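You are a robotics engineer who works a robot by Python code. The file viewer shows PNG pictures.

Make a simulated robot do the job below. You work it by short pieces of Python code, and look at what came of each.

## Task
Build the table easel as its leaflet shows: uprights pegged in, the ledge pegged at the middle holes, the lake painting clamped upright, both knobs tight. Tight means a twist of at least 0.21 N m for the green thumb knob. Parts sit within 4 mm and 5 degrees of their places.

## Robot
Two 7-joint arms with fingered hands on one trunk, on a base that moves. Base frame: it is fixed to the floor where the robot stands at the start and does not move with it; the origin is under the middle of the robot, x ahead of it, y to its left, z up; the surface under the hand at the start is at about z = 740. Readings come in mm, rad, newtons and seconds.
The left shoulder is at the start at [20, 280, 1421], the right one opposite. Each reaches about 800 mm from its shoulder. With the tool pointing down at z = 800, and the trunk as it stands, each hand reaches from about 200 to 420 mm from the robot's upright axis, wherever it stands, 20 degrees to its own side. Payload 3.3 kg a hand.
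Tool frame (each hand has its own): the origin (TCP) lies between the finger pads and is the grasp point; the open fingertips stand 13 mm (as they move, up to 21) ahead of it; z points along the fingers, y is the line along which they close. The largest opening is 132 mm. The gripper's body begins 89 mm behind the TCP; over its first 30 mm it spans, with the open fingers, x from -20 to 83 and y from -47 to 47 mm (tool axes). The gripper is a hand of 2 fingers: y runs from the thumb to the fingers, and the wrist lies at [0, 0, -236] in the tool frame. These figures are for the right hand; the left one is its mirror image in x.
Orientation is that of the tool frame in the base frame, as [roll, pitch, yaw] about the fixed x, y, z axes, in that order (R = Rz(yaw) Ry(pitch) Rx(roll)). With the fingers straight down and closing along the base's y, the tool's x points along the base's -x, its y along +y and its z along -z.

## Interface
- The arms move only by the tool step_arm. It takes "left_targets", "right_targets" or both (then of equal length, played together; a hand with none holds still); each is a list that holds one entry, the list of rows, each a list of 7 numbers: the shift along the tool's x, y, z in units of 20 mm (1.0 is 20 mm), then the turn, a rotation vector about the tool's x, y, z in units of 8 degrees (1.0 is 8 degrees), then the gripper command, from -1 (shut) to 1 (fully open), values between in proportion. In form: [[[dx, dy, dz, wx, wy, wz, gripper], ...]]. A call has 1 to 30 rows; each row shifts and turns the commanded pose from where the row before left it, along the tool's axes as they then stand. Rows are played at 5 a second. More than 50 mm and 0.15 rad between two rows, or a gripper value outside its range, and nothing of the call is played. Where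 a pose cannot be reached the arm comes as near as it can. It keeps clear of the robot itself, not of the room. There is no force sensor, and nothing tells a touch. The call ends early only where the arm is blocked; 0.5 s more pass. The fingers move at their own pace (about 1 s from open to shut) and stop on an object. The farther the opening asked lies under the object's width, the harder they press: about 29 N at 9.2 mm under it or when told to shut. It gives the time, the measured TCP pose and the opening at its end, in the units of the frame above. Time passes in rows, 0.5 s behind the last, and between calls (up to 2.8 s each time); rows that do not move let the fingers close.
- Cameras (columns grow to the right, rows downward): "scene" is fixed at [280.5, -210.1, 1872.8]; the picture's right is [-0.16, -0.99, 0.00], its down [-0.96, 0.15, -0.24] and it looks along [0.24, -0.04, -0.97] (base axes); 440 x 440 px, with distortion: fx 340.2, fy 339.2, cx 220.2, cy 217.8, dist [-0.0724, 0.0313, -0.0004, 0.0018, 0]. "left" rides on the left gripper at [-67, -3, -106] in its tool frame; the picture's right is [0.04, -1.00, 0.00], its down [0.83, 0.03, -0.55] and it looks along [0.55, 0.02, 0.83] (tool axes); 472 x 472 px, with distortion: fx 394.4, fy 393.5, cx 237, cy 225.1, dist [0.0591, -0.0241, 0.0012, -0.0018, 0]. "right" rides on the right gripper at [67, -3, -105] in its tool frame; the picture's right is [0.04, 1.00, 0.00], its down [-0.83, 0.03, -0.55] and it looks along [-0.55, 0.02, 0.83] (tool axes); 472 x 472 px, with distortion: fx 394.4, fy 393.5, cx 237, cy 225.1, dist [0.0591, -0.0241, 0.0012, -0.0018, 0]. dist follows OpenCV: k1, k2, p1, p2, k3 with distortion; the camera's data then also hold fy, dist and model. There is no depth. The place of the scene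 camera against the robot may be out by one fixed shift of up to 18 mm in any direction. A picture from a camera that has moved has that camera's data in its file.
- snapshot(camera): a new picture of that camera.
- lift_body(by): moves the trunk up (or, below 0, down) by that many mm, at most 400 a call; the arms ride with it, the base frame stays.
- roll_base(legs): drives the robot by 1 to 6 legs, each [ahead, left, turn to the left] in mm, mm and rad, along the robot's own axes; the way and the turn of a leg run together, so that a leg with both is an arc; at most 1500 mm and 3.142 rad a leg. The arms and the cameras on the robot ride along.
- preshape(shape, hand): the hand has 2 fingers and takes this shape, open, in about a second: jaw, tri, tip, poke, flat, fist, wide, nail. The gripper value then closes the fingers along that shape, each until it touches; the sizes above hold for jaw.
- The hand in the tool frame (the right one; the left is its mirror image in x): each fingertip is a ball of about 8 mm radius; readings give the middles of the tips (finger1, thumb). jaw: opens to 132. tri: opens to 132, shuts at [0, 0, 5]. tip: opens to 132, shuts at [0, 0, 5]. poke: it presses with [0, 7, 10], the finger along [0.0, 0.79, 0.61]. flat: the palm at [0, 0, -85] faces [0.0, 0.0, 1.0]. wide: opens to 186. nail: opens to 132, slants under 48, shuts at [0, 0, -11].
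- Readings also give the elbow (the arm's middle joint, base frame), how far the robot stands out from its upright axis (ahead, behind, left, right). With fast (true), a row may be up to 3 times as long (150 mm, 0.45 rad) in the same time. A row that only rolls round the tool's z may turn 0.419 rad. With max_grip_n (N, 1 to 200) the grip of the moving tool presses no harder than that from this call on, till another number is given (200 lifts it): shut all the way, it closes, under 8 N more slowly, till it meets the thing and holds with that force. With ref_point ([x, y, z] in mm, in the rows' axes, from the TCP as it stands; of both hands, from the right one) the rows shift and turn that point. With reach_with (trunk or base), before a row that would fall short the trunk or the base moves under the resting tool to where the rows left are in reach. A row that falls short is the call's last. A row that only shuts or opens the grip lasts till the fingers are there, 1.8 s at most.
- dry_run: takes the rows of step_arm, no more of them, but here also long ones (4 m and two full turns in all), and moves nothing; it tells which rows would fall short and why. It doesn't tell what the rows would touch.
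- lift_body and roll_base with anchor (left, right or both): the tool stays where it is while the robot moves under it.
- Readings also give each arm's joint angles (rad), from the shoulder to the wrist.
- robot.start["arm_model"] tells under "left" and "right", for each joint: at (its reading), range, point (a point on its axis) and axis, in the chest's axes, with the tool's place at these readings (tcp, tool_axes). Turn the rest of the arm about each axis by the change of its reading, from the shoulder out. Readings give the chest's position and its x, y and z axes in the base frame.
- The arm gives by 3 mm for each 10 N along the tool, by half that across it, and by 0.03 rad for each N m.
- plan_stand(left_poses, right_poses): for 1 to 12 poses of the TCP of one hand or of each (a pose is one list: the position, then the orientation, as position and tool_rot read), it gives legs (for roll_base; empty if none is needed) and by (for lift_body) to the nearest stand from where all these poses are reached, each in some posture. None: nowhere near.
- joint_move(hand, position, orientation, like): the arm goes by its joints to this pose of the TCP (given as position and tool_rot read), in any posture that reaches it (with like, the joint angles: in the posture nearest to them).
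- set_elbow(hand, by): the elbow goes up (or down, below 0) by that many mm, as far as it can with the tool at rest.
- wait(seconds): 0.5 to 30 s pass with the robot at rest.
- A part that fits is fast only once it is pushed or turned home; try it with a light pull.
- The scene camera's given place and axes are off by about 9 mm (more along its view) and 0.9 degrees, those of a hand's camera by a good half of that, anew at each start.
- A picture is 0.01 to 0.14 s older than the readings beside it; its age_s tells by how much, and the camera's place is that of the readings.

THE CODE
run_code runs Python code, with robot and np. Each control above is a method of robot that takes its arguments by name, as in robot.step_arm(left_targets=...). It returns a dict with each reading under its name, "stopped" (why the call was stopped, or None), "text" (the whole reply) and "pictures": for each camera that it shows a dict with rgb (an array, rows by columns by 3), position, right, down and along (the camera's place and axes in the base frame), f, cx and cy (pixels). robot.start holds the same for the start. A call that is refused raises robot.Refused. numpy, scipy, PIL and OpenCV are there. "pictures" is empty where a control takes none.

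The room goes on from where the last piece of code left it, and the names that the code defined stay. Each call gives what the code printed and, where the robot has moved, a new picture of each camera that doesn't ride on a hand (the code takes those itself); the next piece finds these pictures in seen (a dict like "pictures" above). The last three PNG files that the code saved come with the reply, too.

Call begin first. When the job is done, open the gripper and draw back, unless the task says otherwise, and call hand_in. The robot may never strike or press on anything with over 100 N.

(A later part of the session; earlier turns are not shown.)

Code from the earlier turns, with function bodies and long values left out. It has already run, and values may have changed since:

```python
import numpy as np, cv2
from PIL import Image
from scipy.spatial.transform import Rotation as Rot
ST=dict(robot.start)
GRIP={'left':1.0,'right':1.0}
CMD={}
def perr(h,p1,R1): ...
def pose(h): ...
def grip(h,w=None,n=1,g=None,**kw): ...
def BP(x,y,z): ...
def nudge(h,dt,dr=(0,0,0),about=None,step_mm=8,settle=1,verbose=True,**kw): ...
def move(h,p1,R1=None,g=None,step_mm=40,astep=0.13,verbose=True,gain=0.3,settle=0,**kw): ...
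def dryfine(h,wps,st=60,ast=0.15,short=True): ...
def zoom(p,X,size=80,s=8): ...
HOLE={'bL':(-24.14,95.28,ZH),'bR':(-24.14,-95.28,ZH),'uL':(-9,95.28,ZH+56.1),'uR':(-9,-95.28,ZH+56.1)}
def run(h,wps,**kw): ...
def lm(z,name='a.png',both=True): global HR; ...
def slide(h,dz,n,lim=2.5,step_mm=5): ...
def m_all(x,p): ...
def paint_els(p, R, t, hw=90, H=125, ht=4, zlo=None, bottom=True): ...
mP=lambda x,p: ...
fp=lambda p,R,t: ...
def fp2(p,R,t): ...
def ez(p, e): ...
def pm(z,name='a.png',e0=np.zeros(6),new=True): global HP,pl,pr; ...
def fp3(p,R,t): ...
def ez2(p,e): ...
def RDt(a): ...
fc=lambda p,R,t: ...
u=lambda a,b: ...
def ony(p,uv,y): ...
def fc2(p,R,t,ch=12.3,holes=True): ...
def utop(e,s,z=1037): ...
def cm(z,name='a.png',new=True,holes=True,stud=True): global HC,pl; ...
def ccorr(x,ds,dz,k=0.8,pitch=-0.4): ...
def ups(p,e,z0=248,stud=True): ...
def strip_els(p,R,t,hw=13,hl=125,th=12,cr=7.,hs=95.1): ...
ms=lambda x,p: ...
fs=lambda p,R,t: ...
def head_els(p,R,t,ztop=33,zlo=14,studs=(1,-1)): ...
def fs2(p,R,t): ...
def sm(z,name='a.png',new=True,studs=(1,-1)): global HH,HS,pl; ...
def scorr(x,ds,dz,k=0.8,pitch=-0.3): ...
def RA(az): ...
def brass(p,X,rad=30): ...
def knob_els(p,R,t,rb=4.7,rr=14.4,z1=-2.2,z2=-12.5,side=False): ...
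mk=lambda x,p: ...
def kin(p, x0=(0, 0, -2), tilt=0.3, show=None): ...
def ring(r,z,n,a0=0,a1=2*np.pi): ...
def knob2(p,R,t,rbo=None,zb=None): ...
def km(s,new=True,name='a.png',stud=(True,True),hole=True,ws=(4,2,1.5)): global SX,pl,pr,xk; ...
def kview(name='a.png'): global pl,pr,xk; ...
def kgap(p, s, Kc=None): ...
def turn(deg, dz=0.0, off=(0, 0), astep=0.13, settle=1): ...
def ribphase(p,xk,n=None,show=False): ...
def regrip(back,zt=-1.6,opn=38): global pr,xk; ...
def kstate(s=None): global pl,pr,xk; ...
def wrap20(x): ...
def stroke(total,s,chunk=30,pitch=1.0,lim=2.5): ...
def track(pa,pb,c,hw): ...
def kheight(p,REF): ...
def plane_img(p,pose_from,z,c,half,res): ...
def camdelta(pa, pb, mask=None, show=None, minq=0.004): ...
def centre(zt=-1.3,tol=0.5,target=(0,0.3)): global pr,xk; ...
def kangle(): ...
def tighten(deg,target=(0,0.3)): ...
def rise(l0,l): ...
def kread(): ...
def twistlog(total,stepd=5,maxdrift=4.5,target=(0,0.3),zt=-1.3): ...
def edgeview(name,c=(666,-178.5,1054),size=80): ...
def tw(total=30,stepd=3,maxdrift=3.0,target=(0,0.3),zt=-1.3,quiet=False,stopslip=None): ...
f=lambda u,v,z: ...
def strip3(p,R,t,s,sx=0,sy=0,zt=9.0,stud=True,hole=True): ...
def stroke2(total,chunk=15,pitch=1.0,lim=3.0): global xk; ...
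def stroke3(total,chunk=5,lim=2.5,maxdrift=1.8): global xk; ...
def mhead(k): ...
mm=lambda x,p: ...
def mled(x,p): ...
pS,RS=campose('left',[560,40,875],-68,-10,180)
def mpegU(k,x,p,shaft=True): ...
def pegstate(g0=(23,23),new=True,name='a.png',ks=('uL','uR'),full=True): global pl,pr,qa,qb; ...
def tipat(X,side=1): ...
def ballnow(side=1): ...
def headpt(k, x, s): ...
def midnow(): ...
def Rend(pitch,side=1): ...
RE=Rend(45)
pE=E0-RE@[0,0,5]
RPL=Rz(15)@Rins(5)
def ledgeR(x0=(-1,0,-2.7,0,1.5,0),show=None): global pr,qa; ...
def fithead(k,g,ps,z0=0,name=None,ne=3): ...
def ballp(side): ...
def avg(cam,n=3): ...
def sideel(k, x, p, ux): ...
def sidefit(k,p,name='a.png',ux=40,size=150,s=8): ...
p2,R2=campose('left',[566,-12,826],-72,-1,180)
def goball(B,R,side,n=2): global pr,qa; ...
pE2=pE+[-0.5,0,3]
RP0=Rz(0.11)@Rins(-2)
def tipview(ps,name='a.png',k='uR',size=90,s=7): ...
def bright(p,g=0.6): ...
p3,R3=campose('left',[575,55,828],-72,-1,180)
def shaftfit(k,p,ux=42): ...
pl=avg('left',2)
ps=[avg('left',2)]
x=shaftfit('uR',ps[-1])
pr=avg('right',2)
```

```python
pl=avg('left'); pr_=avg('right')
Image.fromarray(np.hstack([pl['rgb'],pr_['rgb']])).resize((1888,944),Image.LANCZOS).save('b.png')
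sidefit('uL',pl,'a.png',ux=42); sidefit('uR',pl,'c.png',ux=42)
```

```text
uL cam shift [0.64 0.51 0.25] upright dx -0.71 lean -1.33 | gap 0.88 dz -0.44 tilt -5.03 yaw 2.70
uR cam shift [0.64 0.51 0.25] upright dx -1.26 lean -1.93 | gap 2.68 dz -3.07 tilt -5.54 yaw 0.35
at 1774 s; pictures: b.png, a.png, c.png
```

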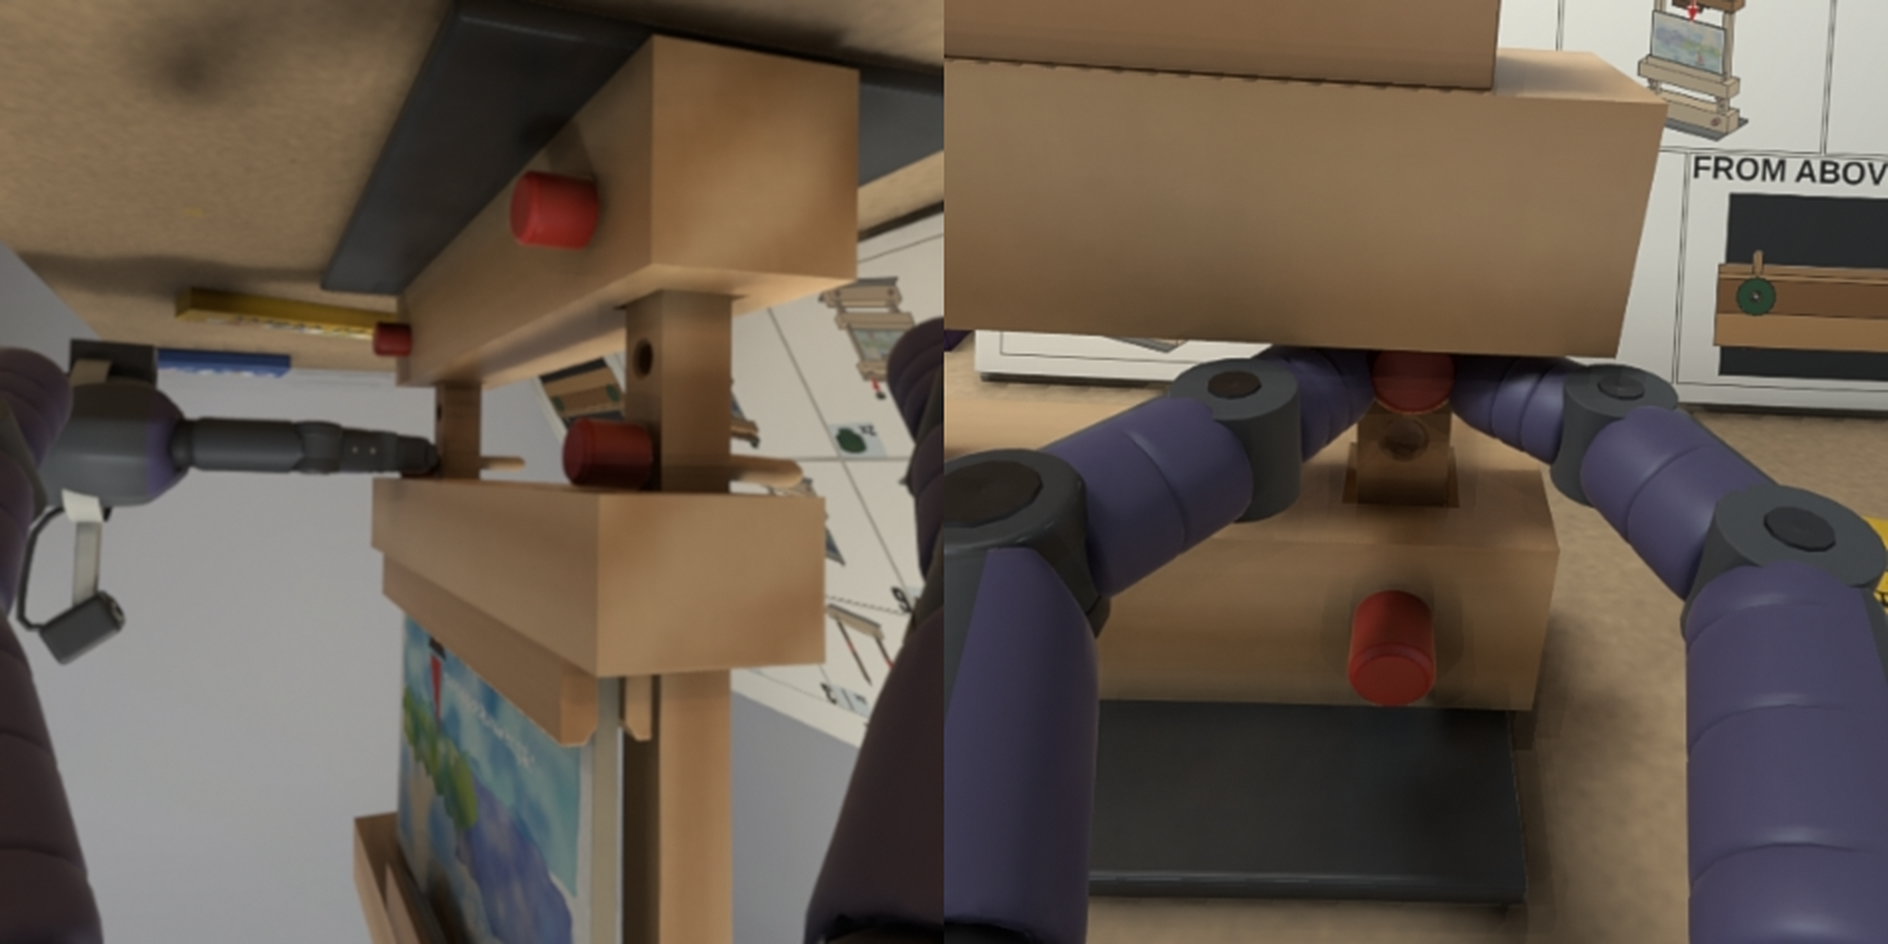

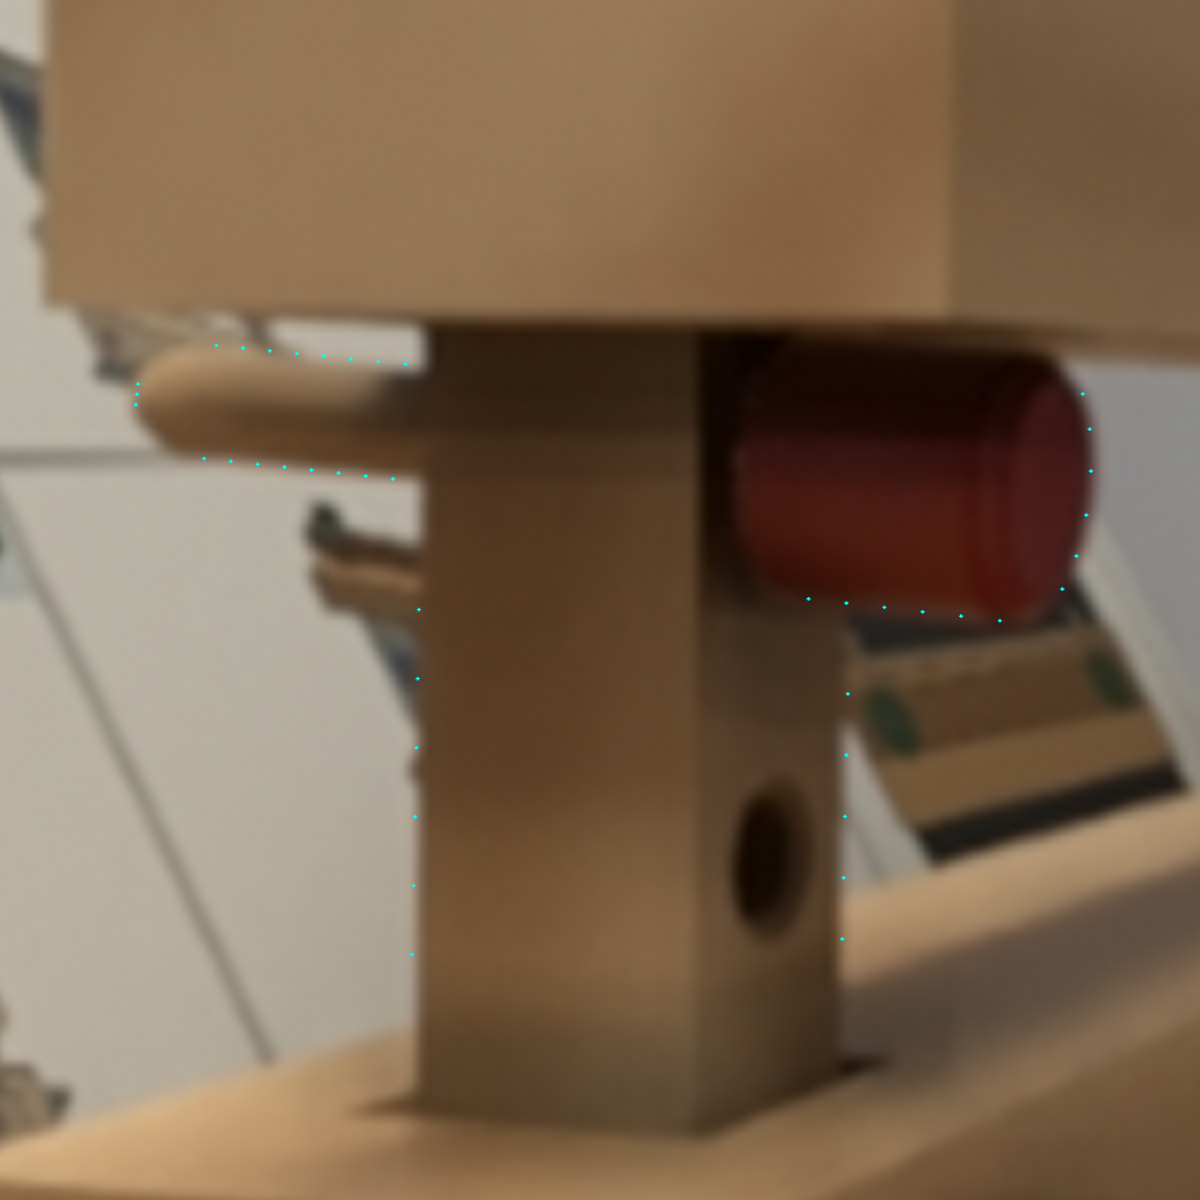

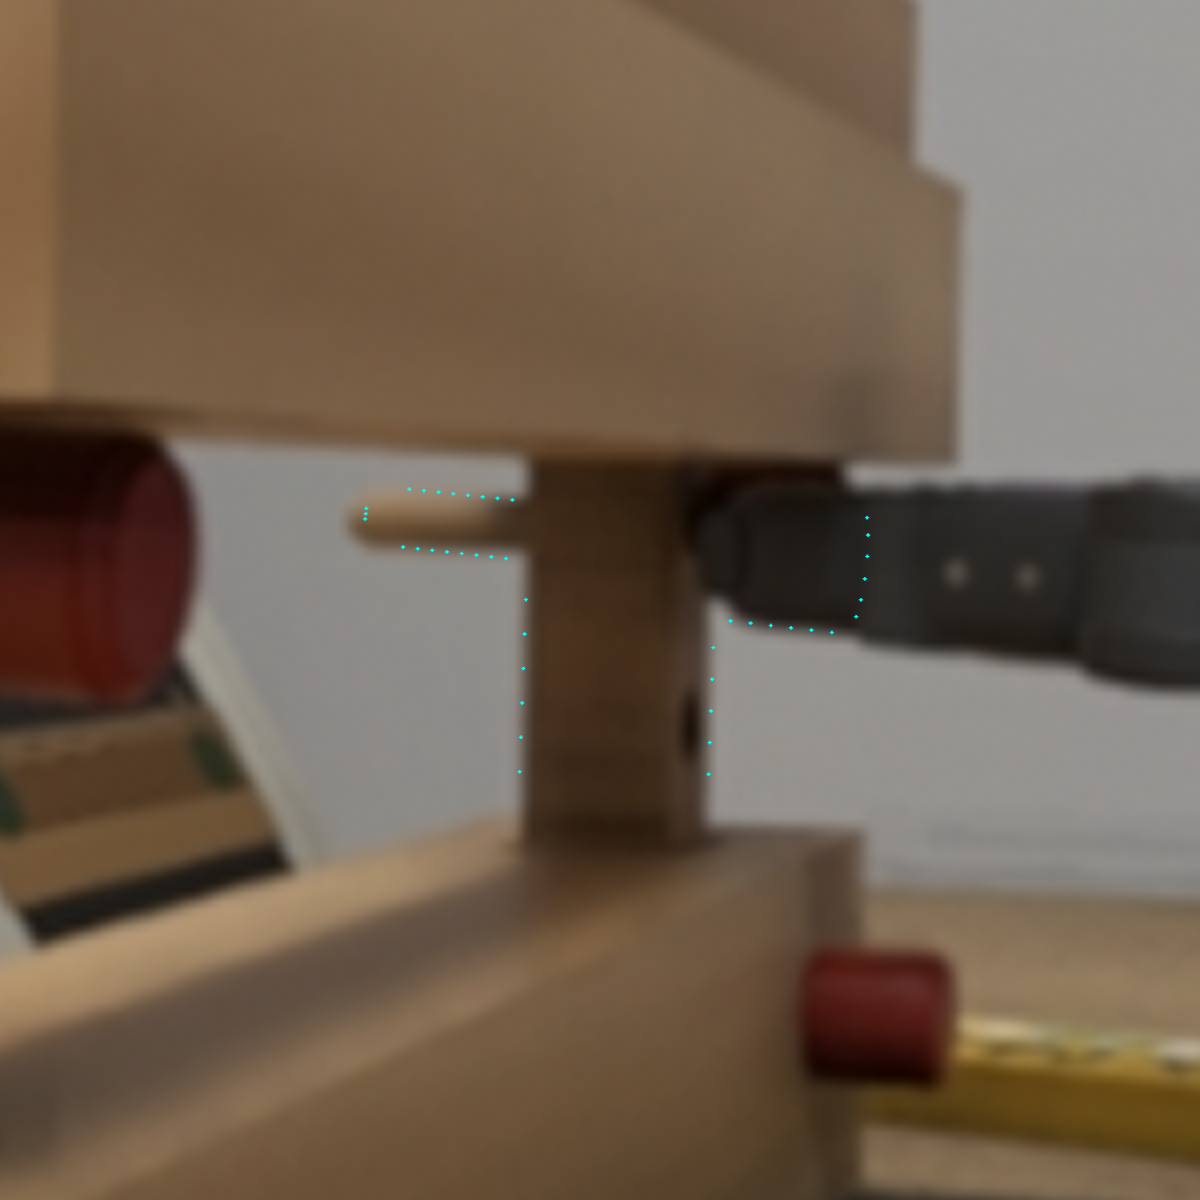

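```python
shaftfit('uR',pl); shaftfit('uL',pl)
print(pE,pE2);print(RE); print(RS); print(RPL); print(RP0)
print(np.degrees(Rot.from_matrix(R2.T@RE).as_rotvec()))
print(ST['left_joint angles'],ST['right_joint angles'],ST['left_finger_gap'],ST['right_finger_gap'],GRIP)
print(ST['left_fingertips'])
print(dryfine('left',[(pE2-RE[:,2]*45,RE),(pE2,RE)]))
```

```text
uR upright dx -1.15 lean -1.57 | gap 0.85 dz -0.42 tilt -0.71
uL upright dx -0.67 lean -1.22 | gap -0.85 dz -0.78 tilt -5.36
[ 661.08 -154.91  856.54] [ 660.58 -154.91  859.54]
[[ 0.   -1.    0.  ]
 [-0.71 -0.   -0.71]
 [ 0.71  0.   -0.71]]
[[ 0.29 -0.92  0.27]
 [-0.62 -0.4  -0.67]
 [ 0.72  0.03 -0.69]]
[[ 0.08  0.26  0.96]
 [ 0.02 -0.97  0.26]
 [ 1.   -0.   -0.09]]
[[-0.03  0.    1.  ]
 [-0.   -1.    0.  ]
 [ 1.   -0.    0.03]]
[-13.59 -10.62  13.52]
[0.728, 0.161, -1.056, 1.424, -0.665, -0.365, -0.81] [-0.295, 0.257, -0.089, 1.635, 0.178, 0.283, 1.829] 132.2 11.9 {'left': 1, 'right': -1}
[[-0.5, 73.9, 4.7], [0.1, -73.7, 5.5]]
[3, 4] every row is in reach
at 1774 s; pictures: scene
```

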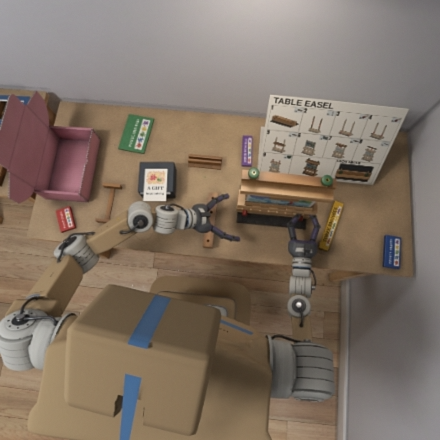

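```python
pq=CMD['left'][0]-40*R2[:,2]
run('left',[(pq,R2)])
grip('left',76,n=2)
run('left',[(np.array([630,-100,885.]),RE),(pE2-RE[:,2]*45+[-1.2,0,0],RE)])
pl=avg('left',2); Image.fromarray(pl['rgb'][::-1,::-1]).resize((944,944),Image.LANCZOS).save('a.png')
print(pose('right')[0],ST['right_finger_gap'])
```

```text
left at [592.54 -98.2  843.1 ] err [ 1.47 -2.17  0.61] [ 0.01  0.14 -0.25] gap 132.2 elb [407. 310. 977.] t 1775.0
[0.712, 0.274, -1.011, 1.618, -0.742, -0.408, -0.712]
left gap 78.0 [[-0.1, 46.7, 4.2], [0.2, -47.2, 4.4]] pos [592.98 -98.29 843.  ]
left at [ 660.96 -123.04  892.4 ] err [-1.64 -0.04 -1.04] [0.09 0.06 0.04] gap 77.8 elb [ 493.  211. 1114.] t 1779.1
[1.285, -0.073, -1.141, 0.756, -1.119, 0.07, -0.923]
[ 641.62 -366.56  825.6 ] 11.4
at 1779 s; pictures: scene, a.png
```

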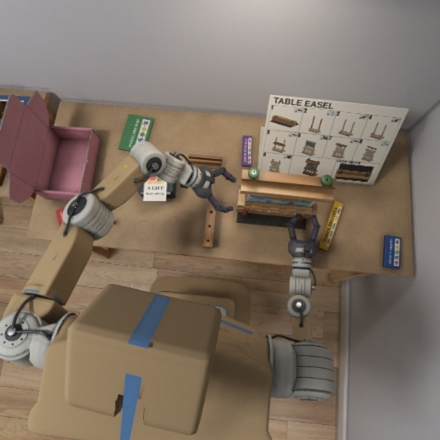

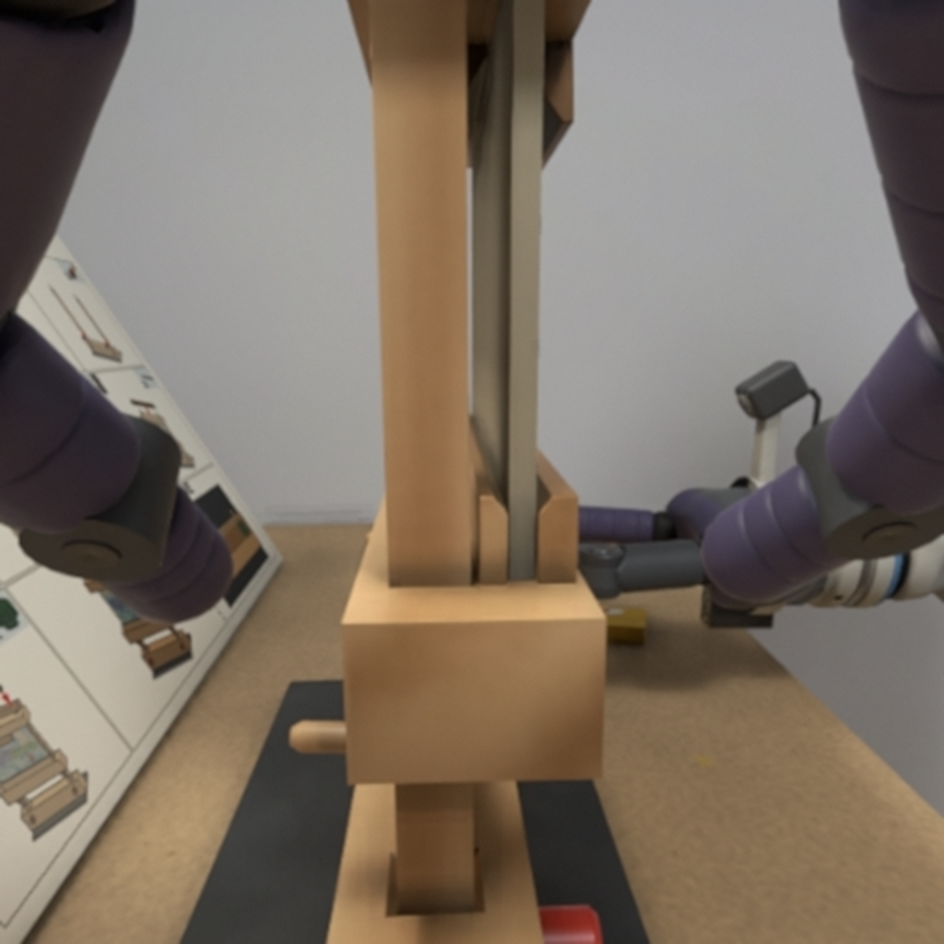

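```python
move('left',pE2+[-0.3,0,0],RE,step_mm=10,gain=0.6,settle=1)
move('left',pE2+[-0.3,0,0],RE,step_mm=10,gain=0.6,settle=1)
pa=avg('left',2)
grip('left',58,n=1)
grip('left',g=-1,n=3,max_grip_n=10)
pb=avg('left',2)
Image.fromarray(np.hstack([pa['rgb'][::-1,::-1],pb['rgb'][::-1,::-1]])).resize((1888,944),Image.LANCZOS).save('a.png')
print(pose('right')[0],ST['right_finger_gap'],pose('left')[0],CMD['left'][0])
```

```text
left at [ 659.36 -154.18  860.5 ] err [ 0.92 -0.72 -0.96] [0.09 0.06 0.04] gap 77.8 elb [ 475.  152. 1124.] t 1781.4
left at [ 661.74 -156.14  860.7 ] err [-1.46  1.24 -1.16] [0.26 0.02 0.08] gap 77.8 elb [ 481.  150. 1124.] t 1782.0
left gap 58.1 [[0.4, 37.0, 5.1], [0.1, -38.2, 4.6]] pos [ 661.76 -155.83  860.3 ]
left gap 46.8 [[-0.1, 32.2, 5.1], [-0.4, -30.6, 3.3]] pos [ 661.12 -154.96  860.3 ]
[ 641.82 -366.51  825.6 ] 11.4 [ 661.12 -154.96  860.3 ] [ 661.16 -155.65  860.23]
at 1785 s; pictures: scene, a.png
```

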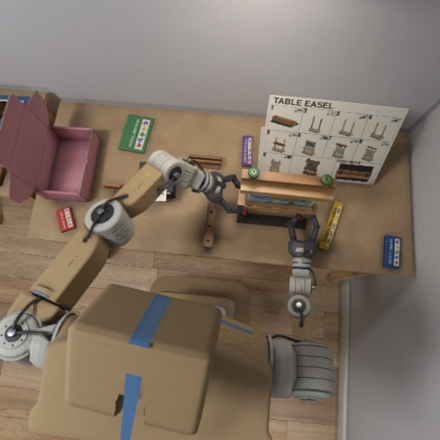

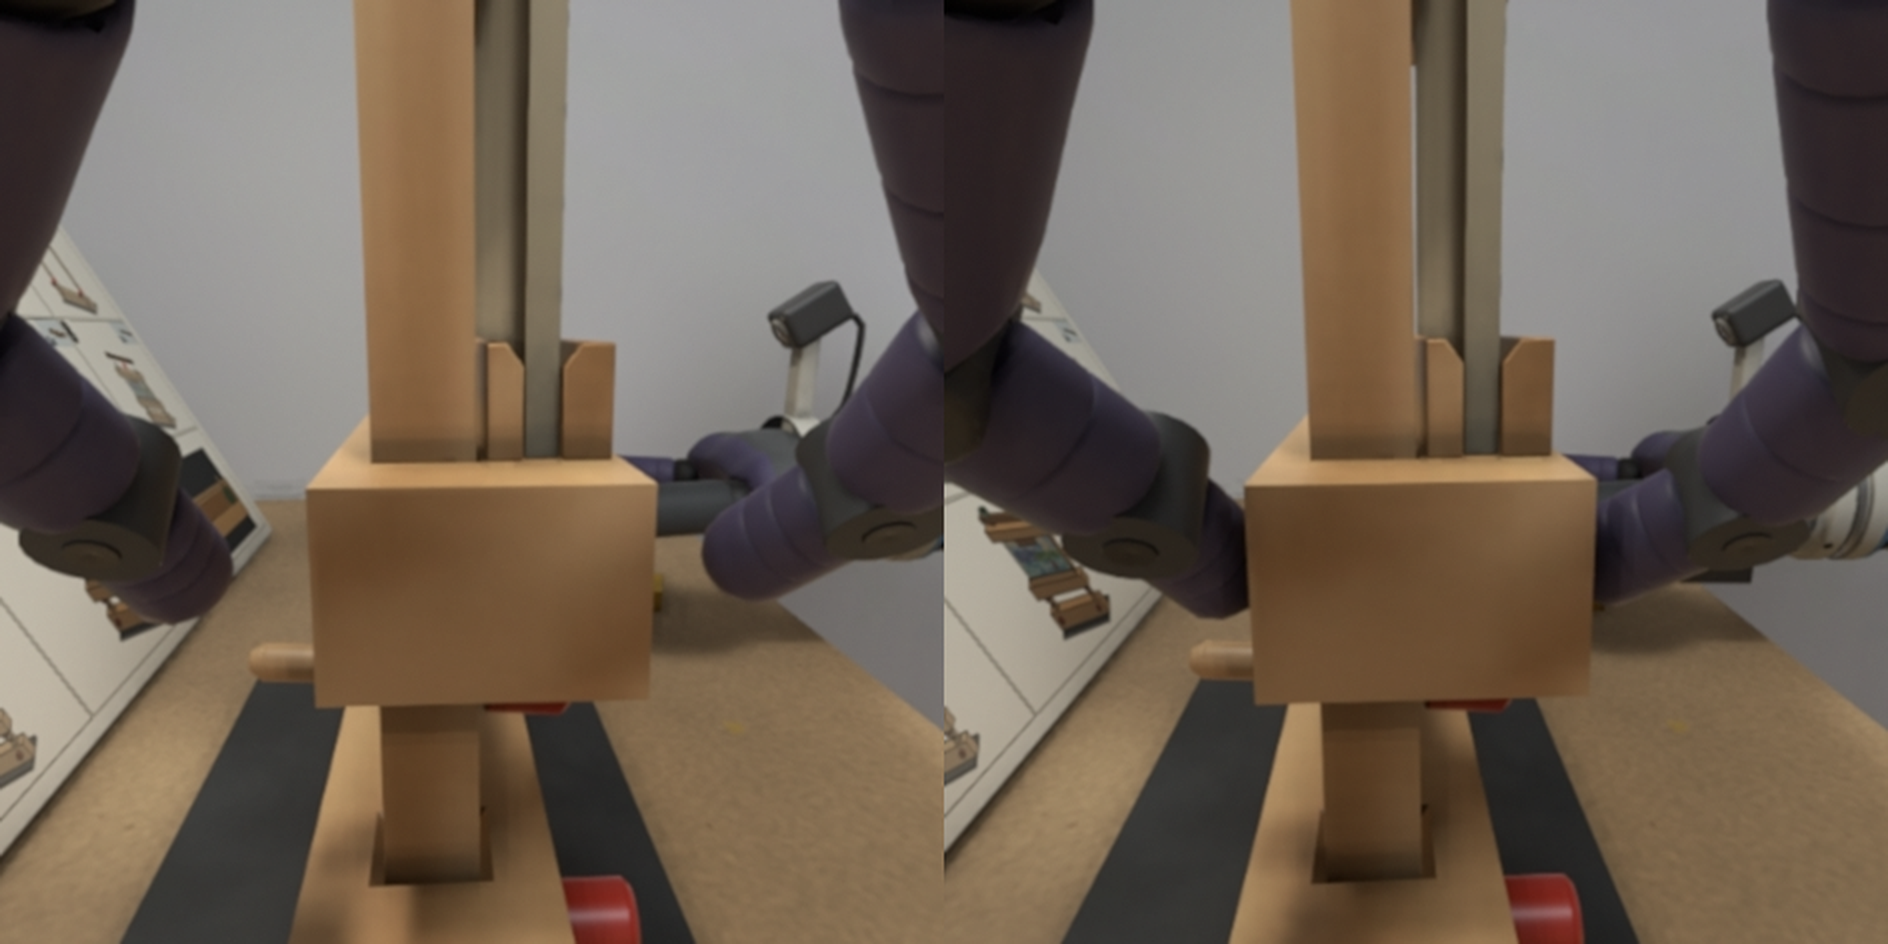

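```python
def tailcrop(p,s=8): 
    im=p['rgb'][::-1,::-1]
    return np.array(Image.fromarray(im[280:460,110:330]).resize((220*4,180*4),Image.BICUBIC))
ims=[tailcrop(pb)]
grip('left',g=-1,n=1,max_grip_n=16)
for i in range(3):
    nudge('left',[0,0,0.7],verbose=False); p=avg('left',2); ims.append(tailcrop(p)); print(pose('left')[0],perr('left',*CMD['left']),pose('right')[0])
Image.fromarray(np.vstack([np.hstack(ims[:2]),np.hstack(ims[2:])])).save('a.png')
```

```text
left gap 46.1 [[-0.2, 30.9, 5.0], [-0.4, -30.6, 3.3]] pos [ 661.12 -154.96  860.3 ]
[ 659.95 -154.44  860.5 ] (array([ 1.21, -1.2 ,  0.43]), array([-0.01,  0.05, -0.01])) [ 641.79 -366.41  825.5 ]
[ 660.45 -154.    861.9 ] (array([ 0.71, -1.65, -0.27]), array([-0.01,  0.05, -0.01])) [ 641.91 -366.48  825.7 ]
[ 660.45 -154.    861.9 ] (array([ 0.71, -1.65,  0.43]), array([-0.01,  0.05, -0.01])) [ 641.91 -366.48  825.7 ]
at 1787 s; pictures: scene, a.png
```

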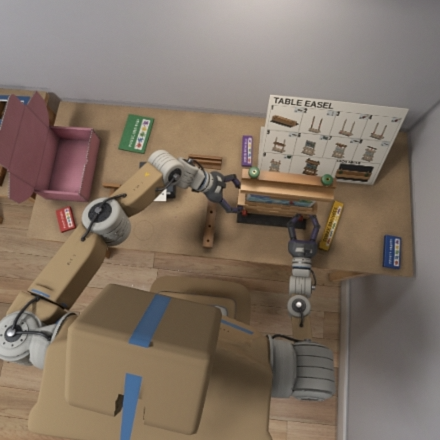

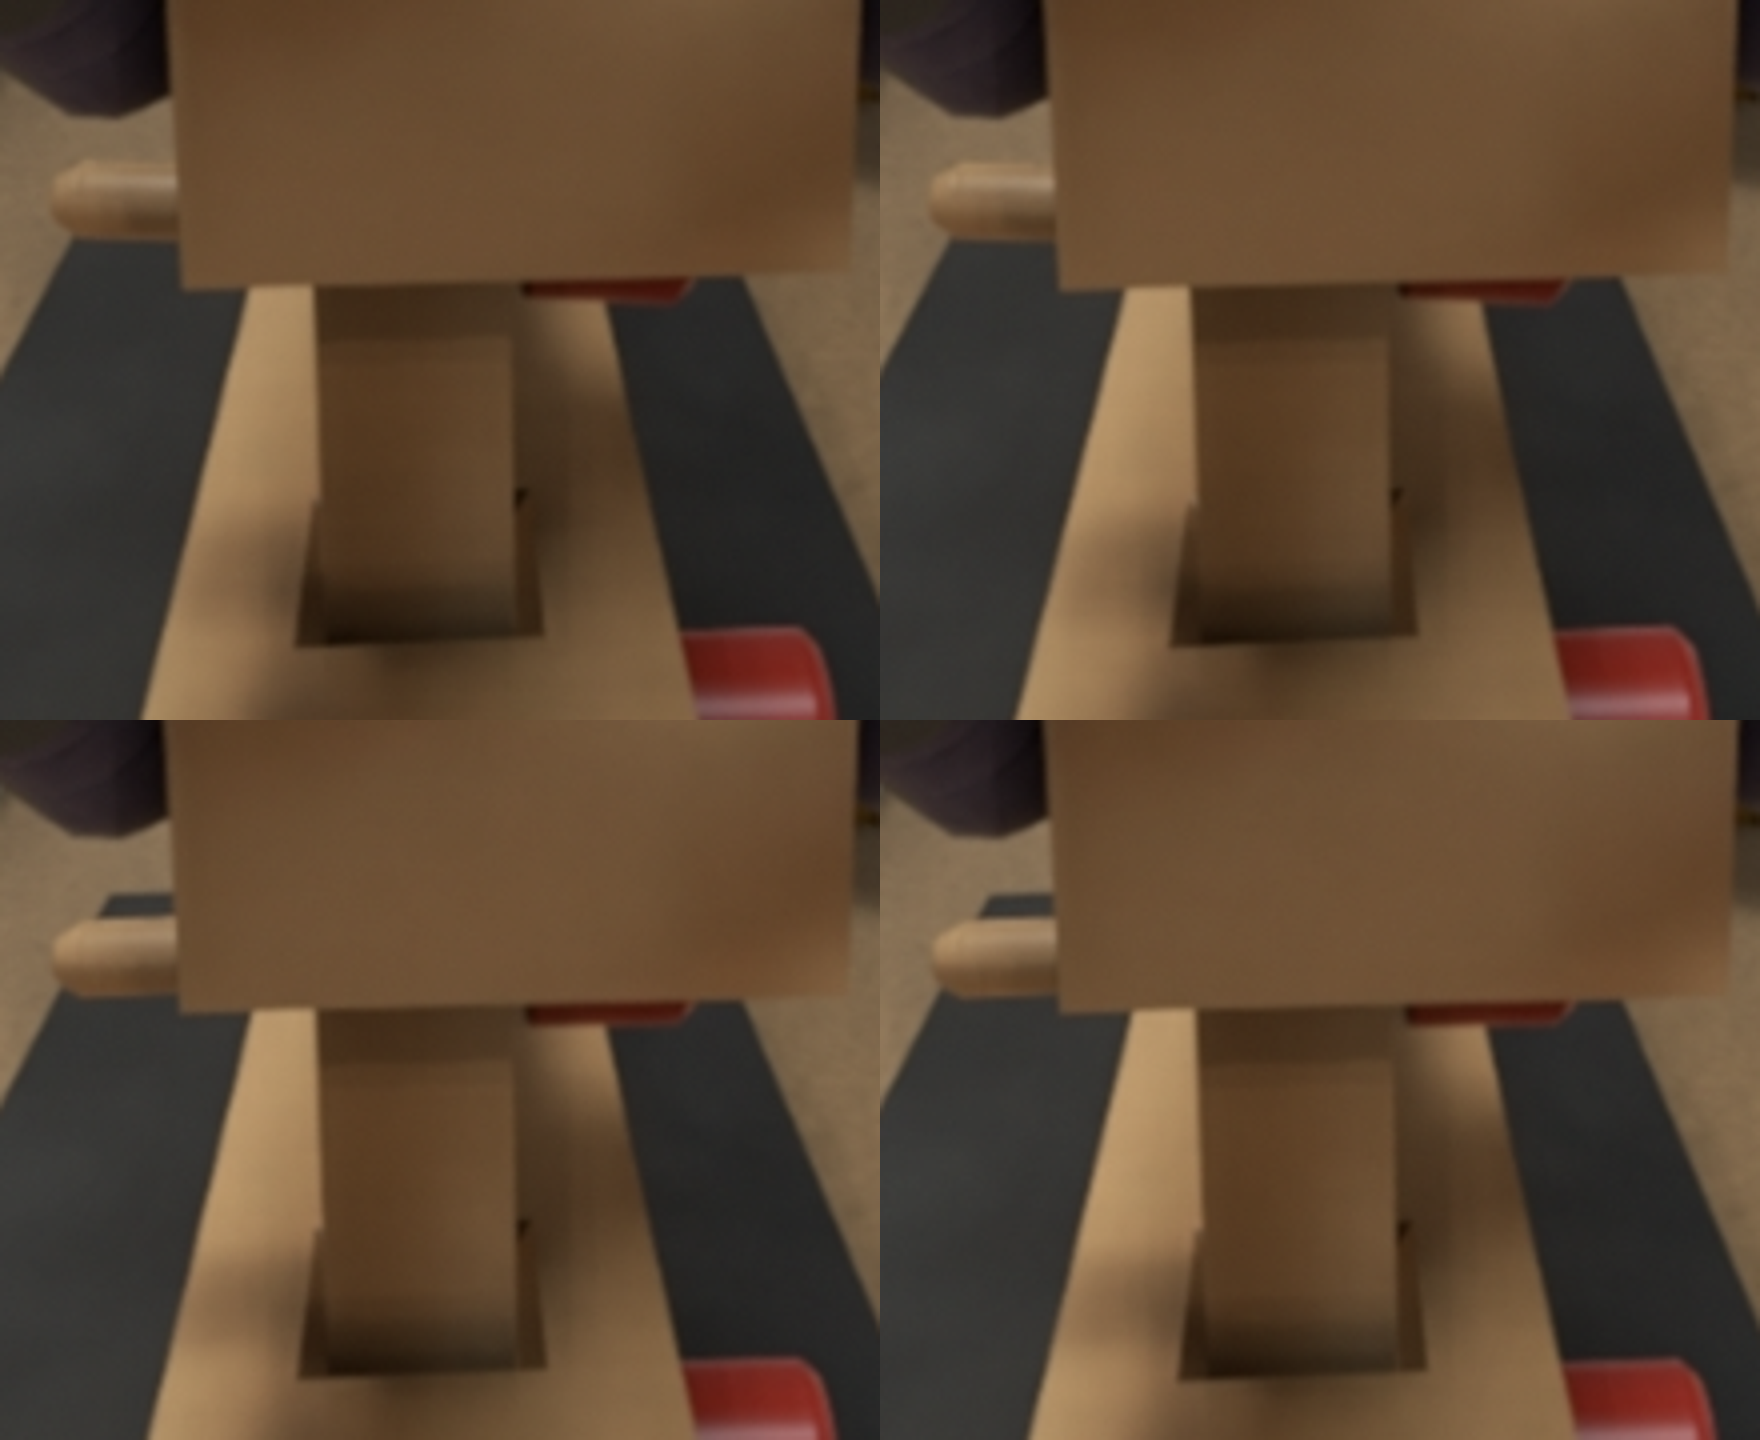

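```python
def edges(p):
    g=p['rgb'][::-1,::-1].astype(float).mean(2)
    def ed(prof,a,b,sign):
        d=sign*np.gradient(prof); i=a+np.argmax(d[a:b]); w=np.clip(d[i-2:i+3],0,None); return (np.arange(i-2,i+3)*w).sum()/w.sum()
    up_low=ed(g[355:362].mean(0),180,200,-1)   # back edge of the upright under the ledge
    up_hi=ed(g[150:170].mean(0),170,195,1)    # back edge of the upright over the ledge
    led=ed(g[310:318].mean(0),148,160,1) 
    bas=ed(g[:,195:230].mean(1),430,455,1)
    r=p['rgb'][::-1,::-1].astype(float)
    col=r[:,134:146].mean(1); return np.round([up_low,up_hi,led,bas],2)
ims=[]
p=avg('left',2); print(edges(p)); ims.append(tailcrop(p))
for i in range(3):
    nudge('left',[-0.7,0,0],verbose=False); p=avg('left',2); ims.append(tailcrop(p)); print(pose('left')[0],perr('left',*CMD['left'])[0],pose('right')[0],edges(p))
Image.fromarray(np.vstack([np.hstack(ims[:2]),np.hstack(ims[2:])])).save('a.png')
```

```text
[188.52 175.24 160.15 443.94]
[ 660.36 -154.85  860.9 ] [ 0.09 -0.8   1.43] [ 641.84 -366.61  825.6 ] [187.38 175.66 147.05 444.34]
[ 659.86 -154.88  861.  ] [-0.1  -0.77  1.33] [ 641.72 -366.54  825.6 ] [186.5  175.25 146.79 444.08]
[ 659.78 -155.    860.5 ] [-0.73 -0.64  1.83] [ 641.75 -366.63  825.6 ] [185.81 174.2  146.78 444.09]
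at 1789 s; pictures: scene, a.png
```

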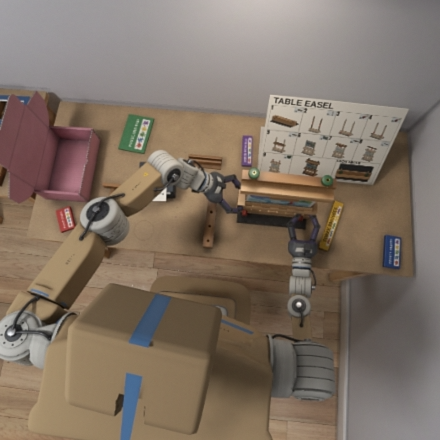

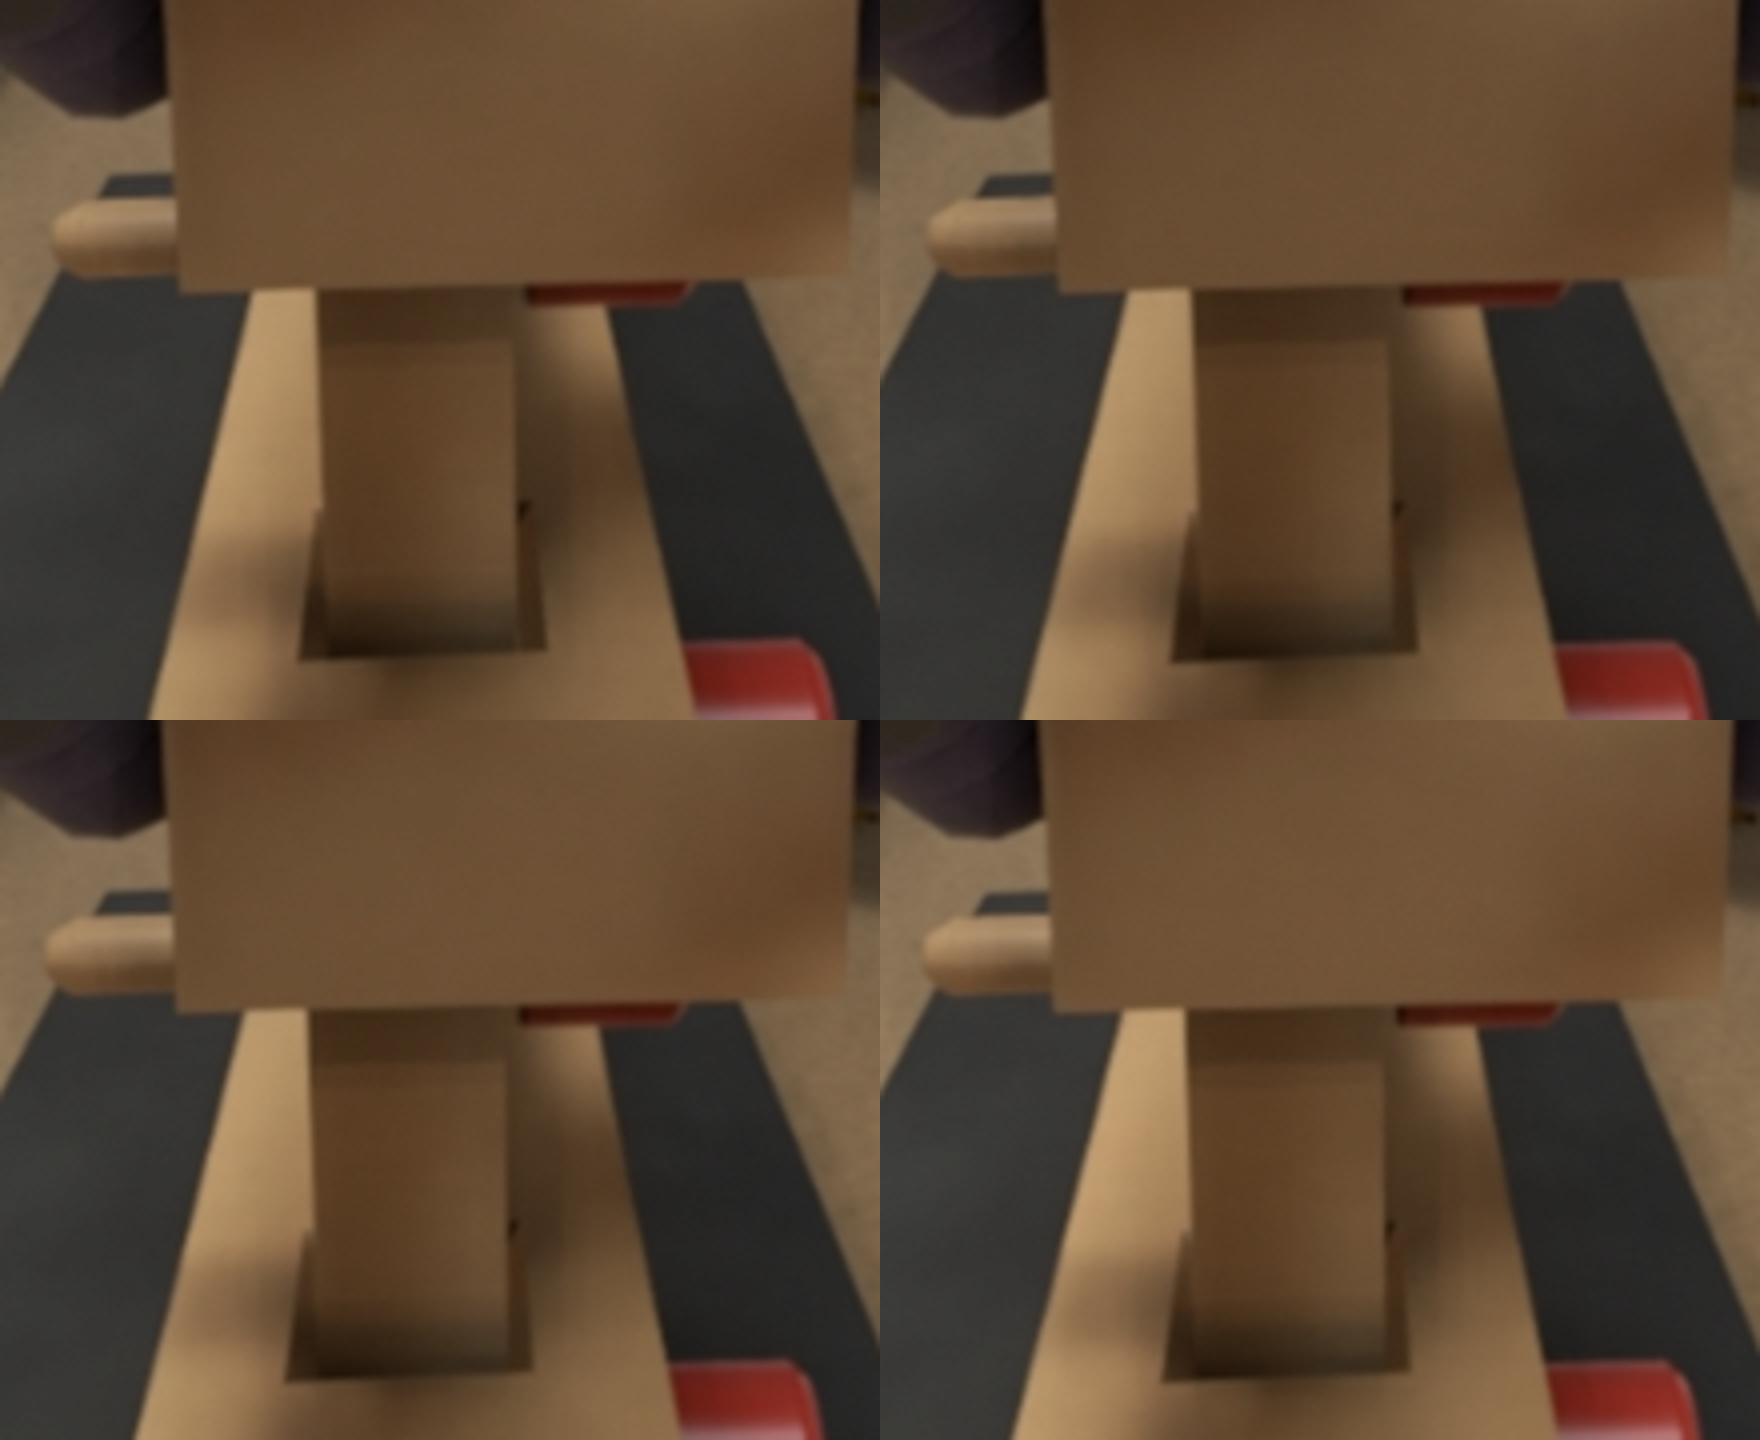

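```python
print(perr('right',*CMD['right']))
p0_=avg('right',2)
nudge('right',[0,0.7,0])
p1_=avg('right',2)
grip('right',29,n=2)
p2_=avg('right',2)
nudge('right',[0,0,-1.5]); nudge('right',[-24,0,0],step_mm=8)
p3_=avg('right',2)
Image.fromarray(np.vstack([np.hstack([zoom(p,BP(-20,HOLE['uR'][1],826),140,6) for p in ps]) for ps in ([p0_,p1_],[p2_,p3_])])).save('b.png')
p=avg('left',2); Image.fromarray(tailcrop(p)).save('a.png'); print(edges(p),perr('left',*CMD['left'])[0])
```

```text
(array([-0.04,  0.79,  1.01]), array([ 0.06, -0.04, -0.24]))
right at [ 642.15 -366.21  825.5 ] err [-0.45  1.07  1.11] [ 0.08 -0.1  -0.01] gap 12.3 elb [ 151. -374.  916.] t 1789.4
right gap 28.6 [[-0.9, 22.3, 4.8], [-0.5, -23.2, 4.9]] pos [ 642.32 -366.07  826.2 ]
right at [ 642.47 -366.65  826.1 ] err [-0.77  1.5  -0.99] [ 0.09  0.02 -0.19] gap 28.6 elb [ 150. -373.  917.] t 1791.1
right at [ 617.87 -366.32  824.6 ] err [-0.17  1.18  0.51] [ 0.09  0.13 -0.13] gap 28.6 elb [ 133. -375.  924.] t 1792.3
[185.43 174.62 158.56 443.75] [-0.58 -0.81  1.83]
at 1792 s; pictures: scene, b.png, a.png
```

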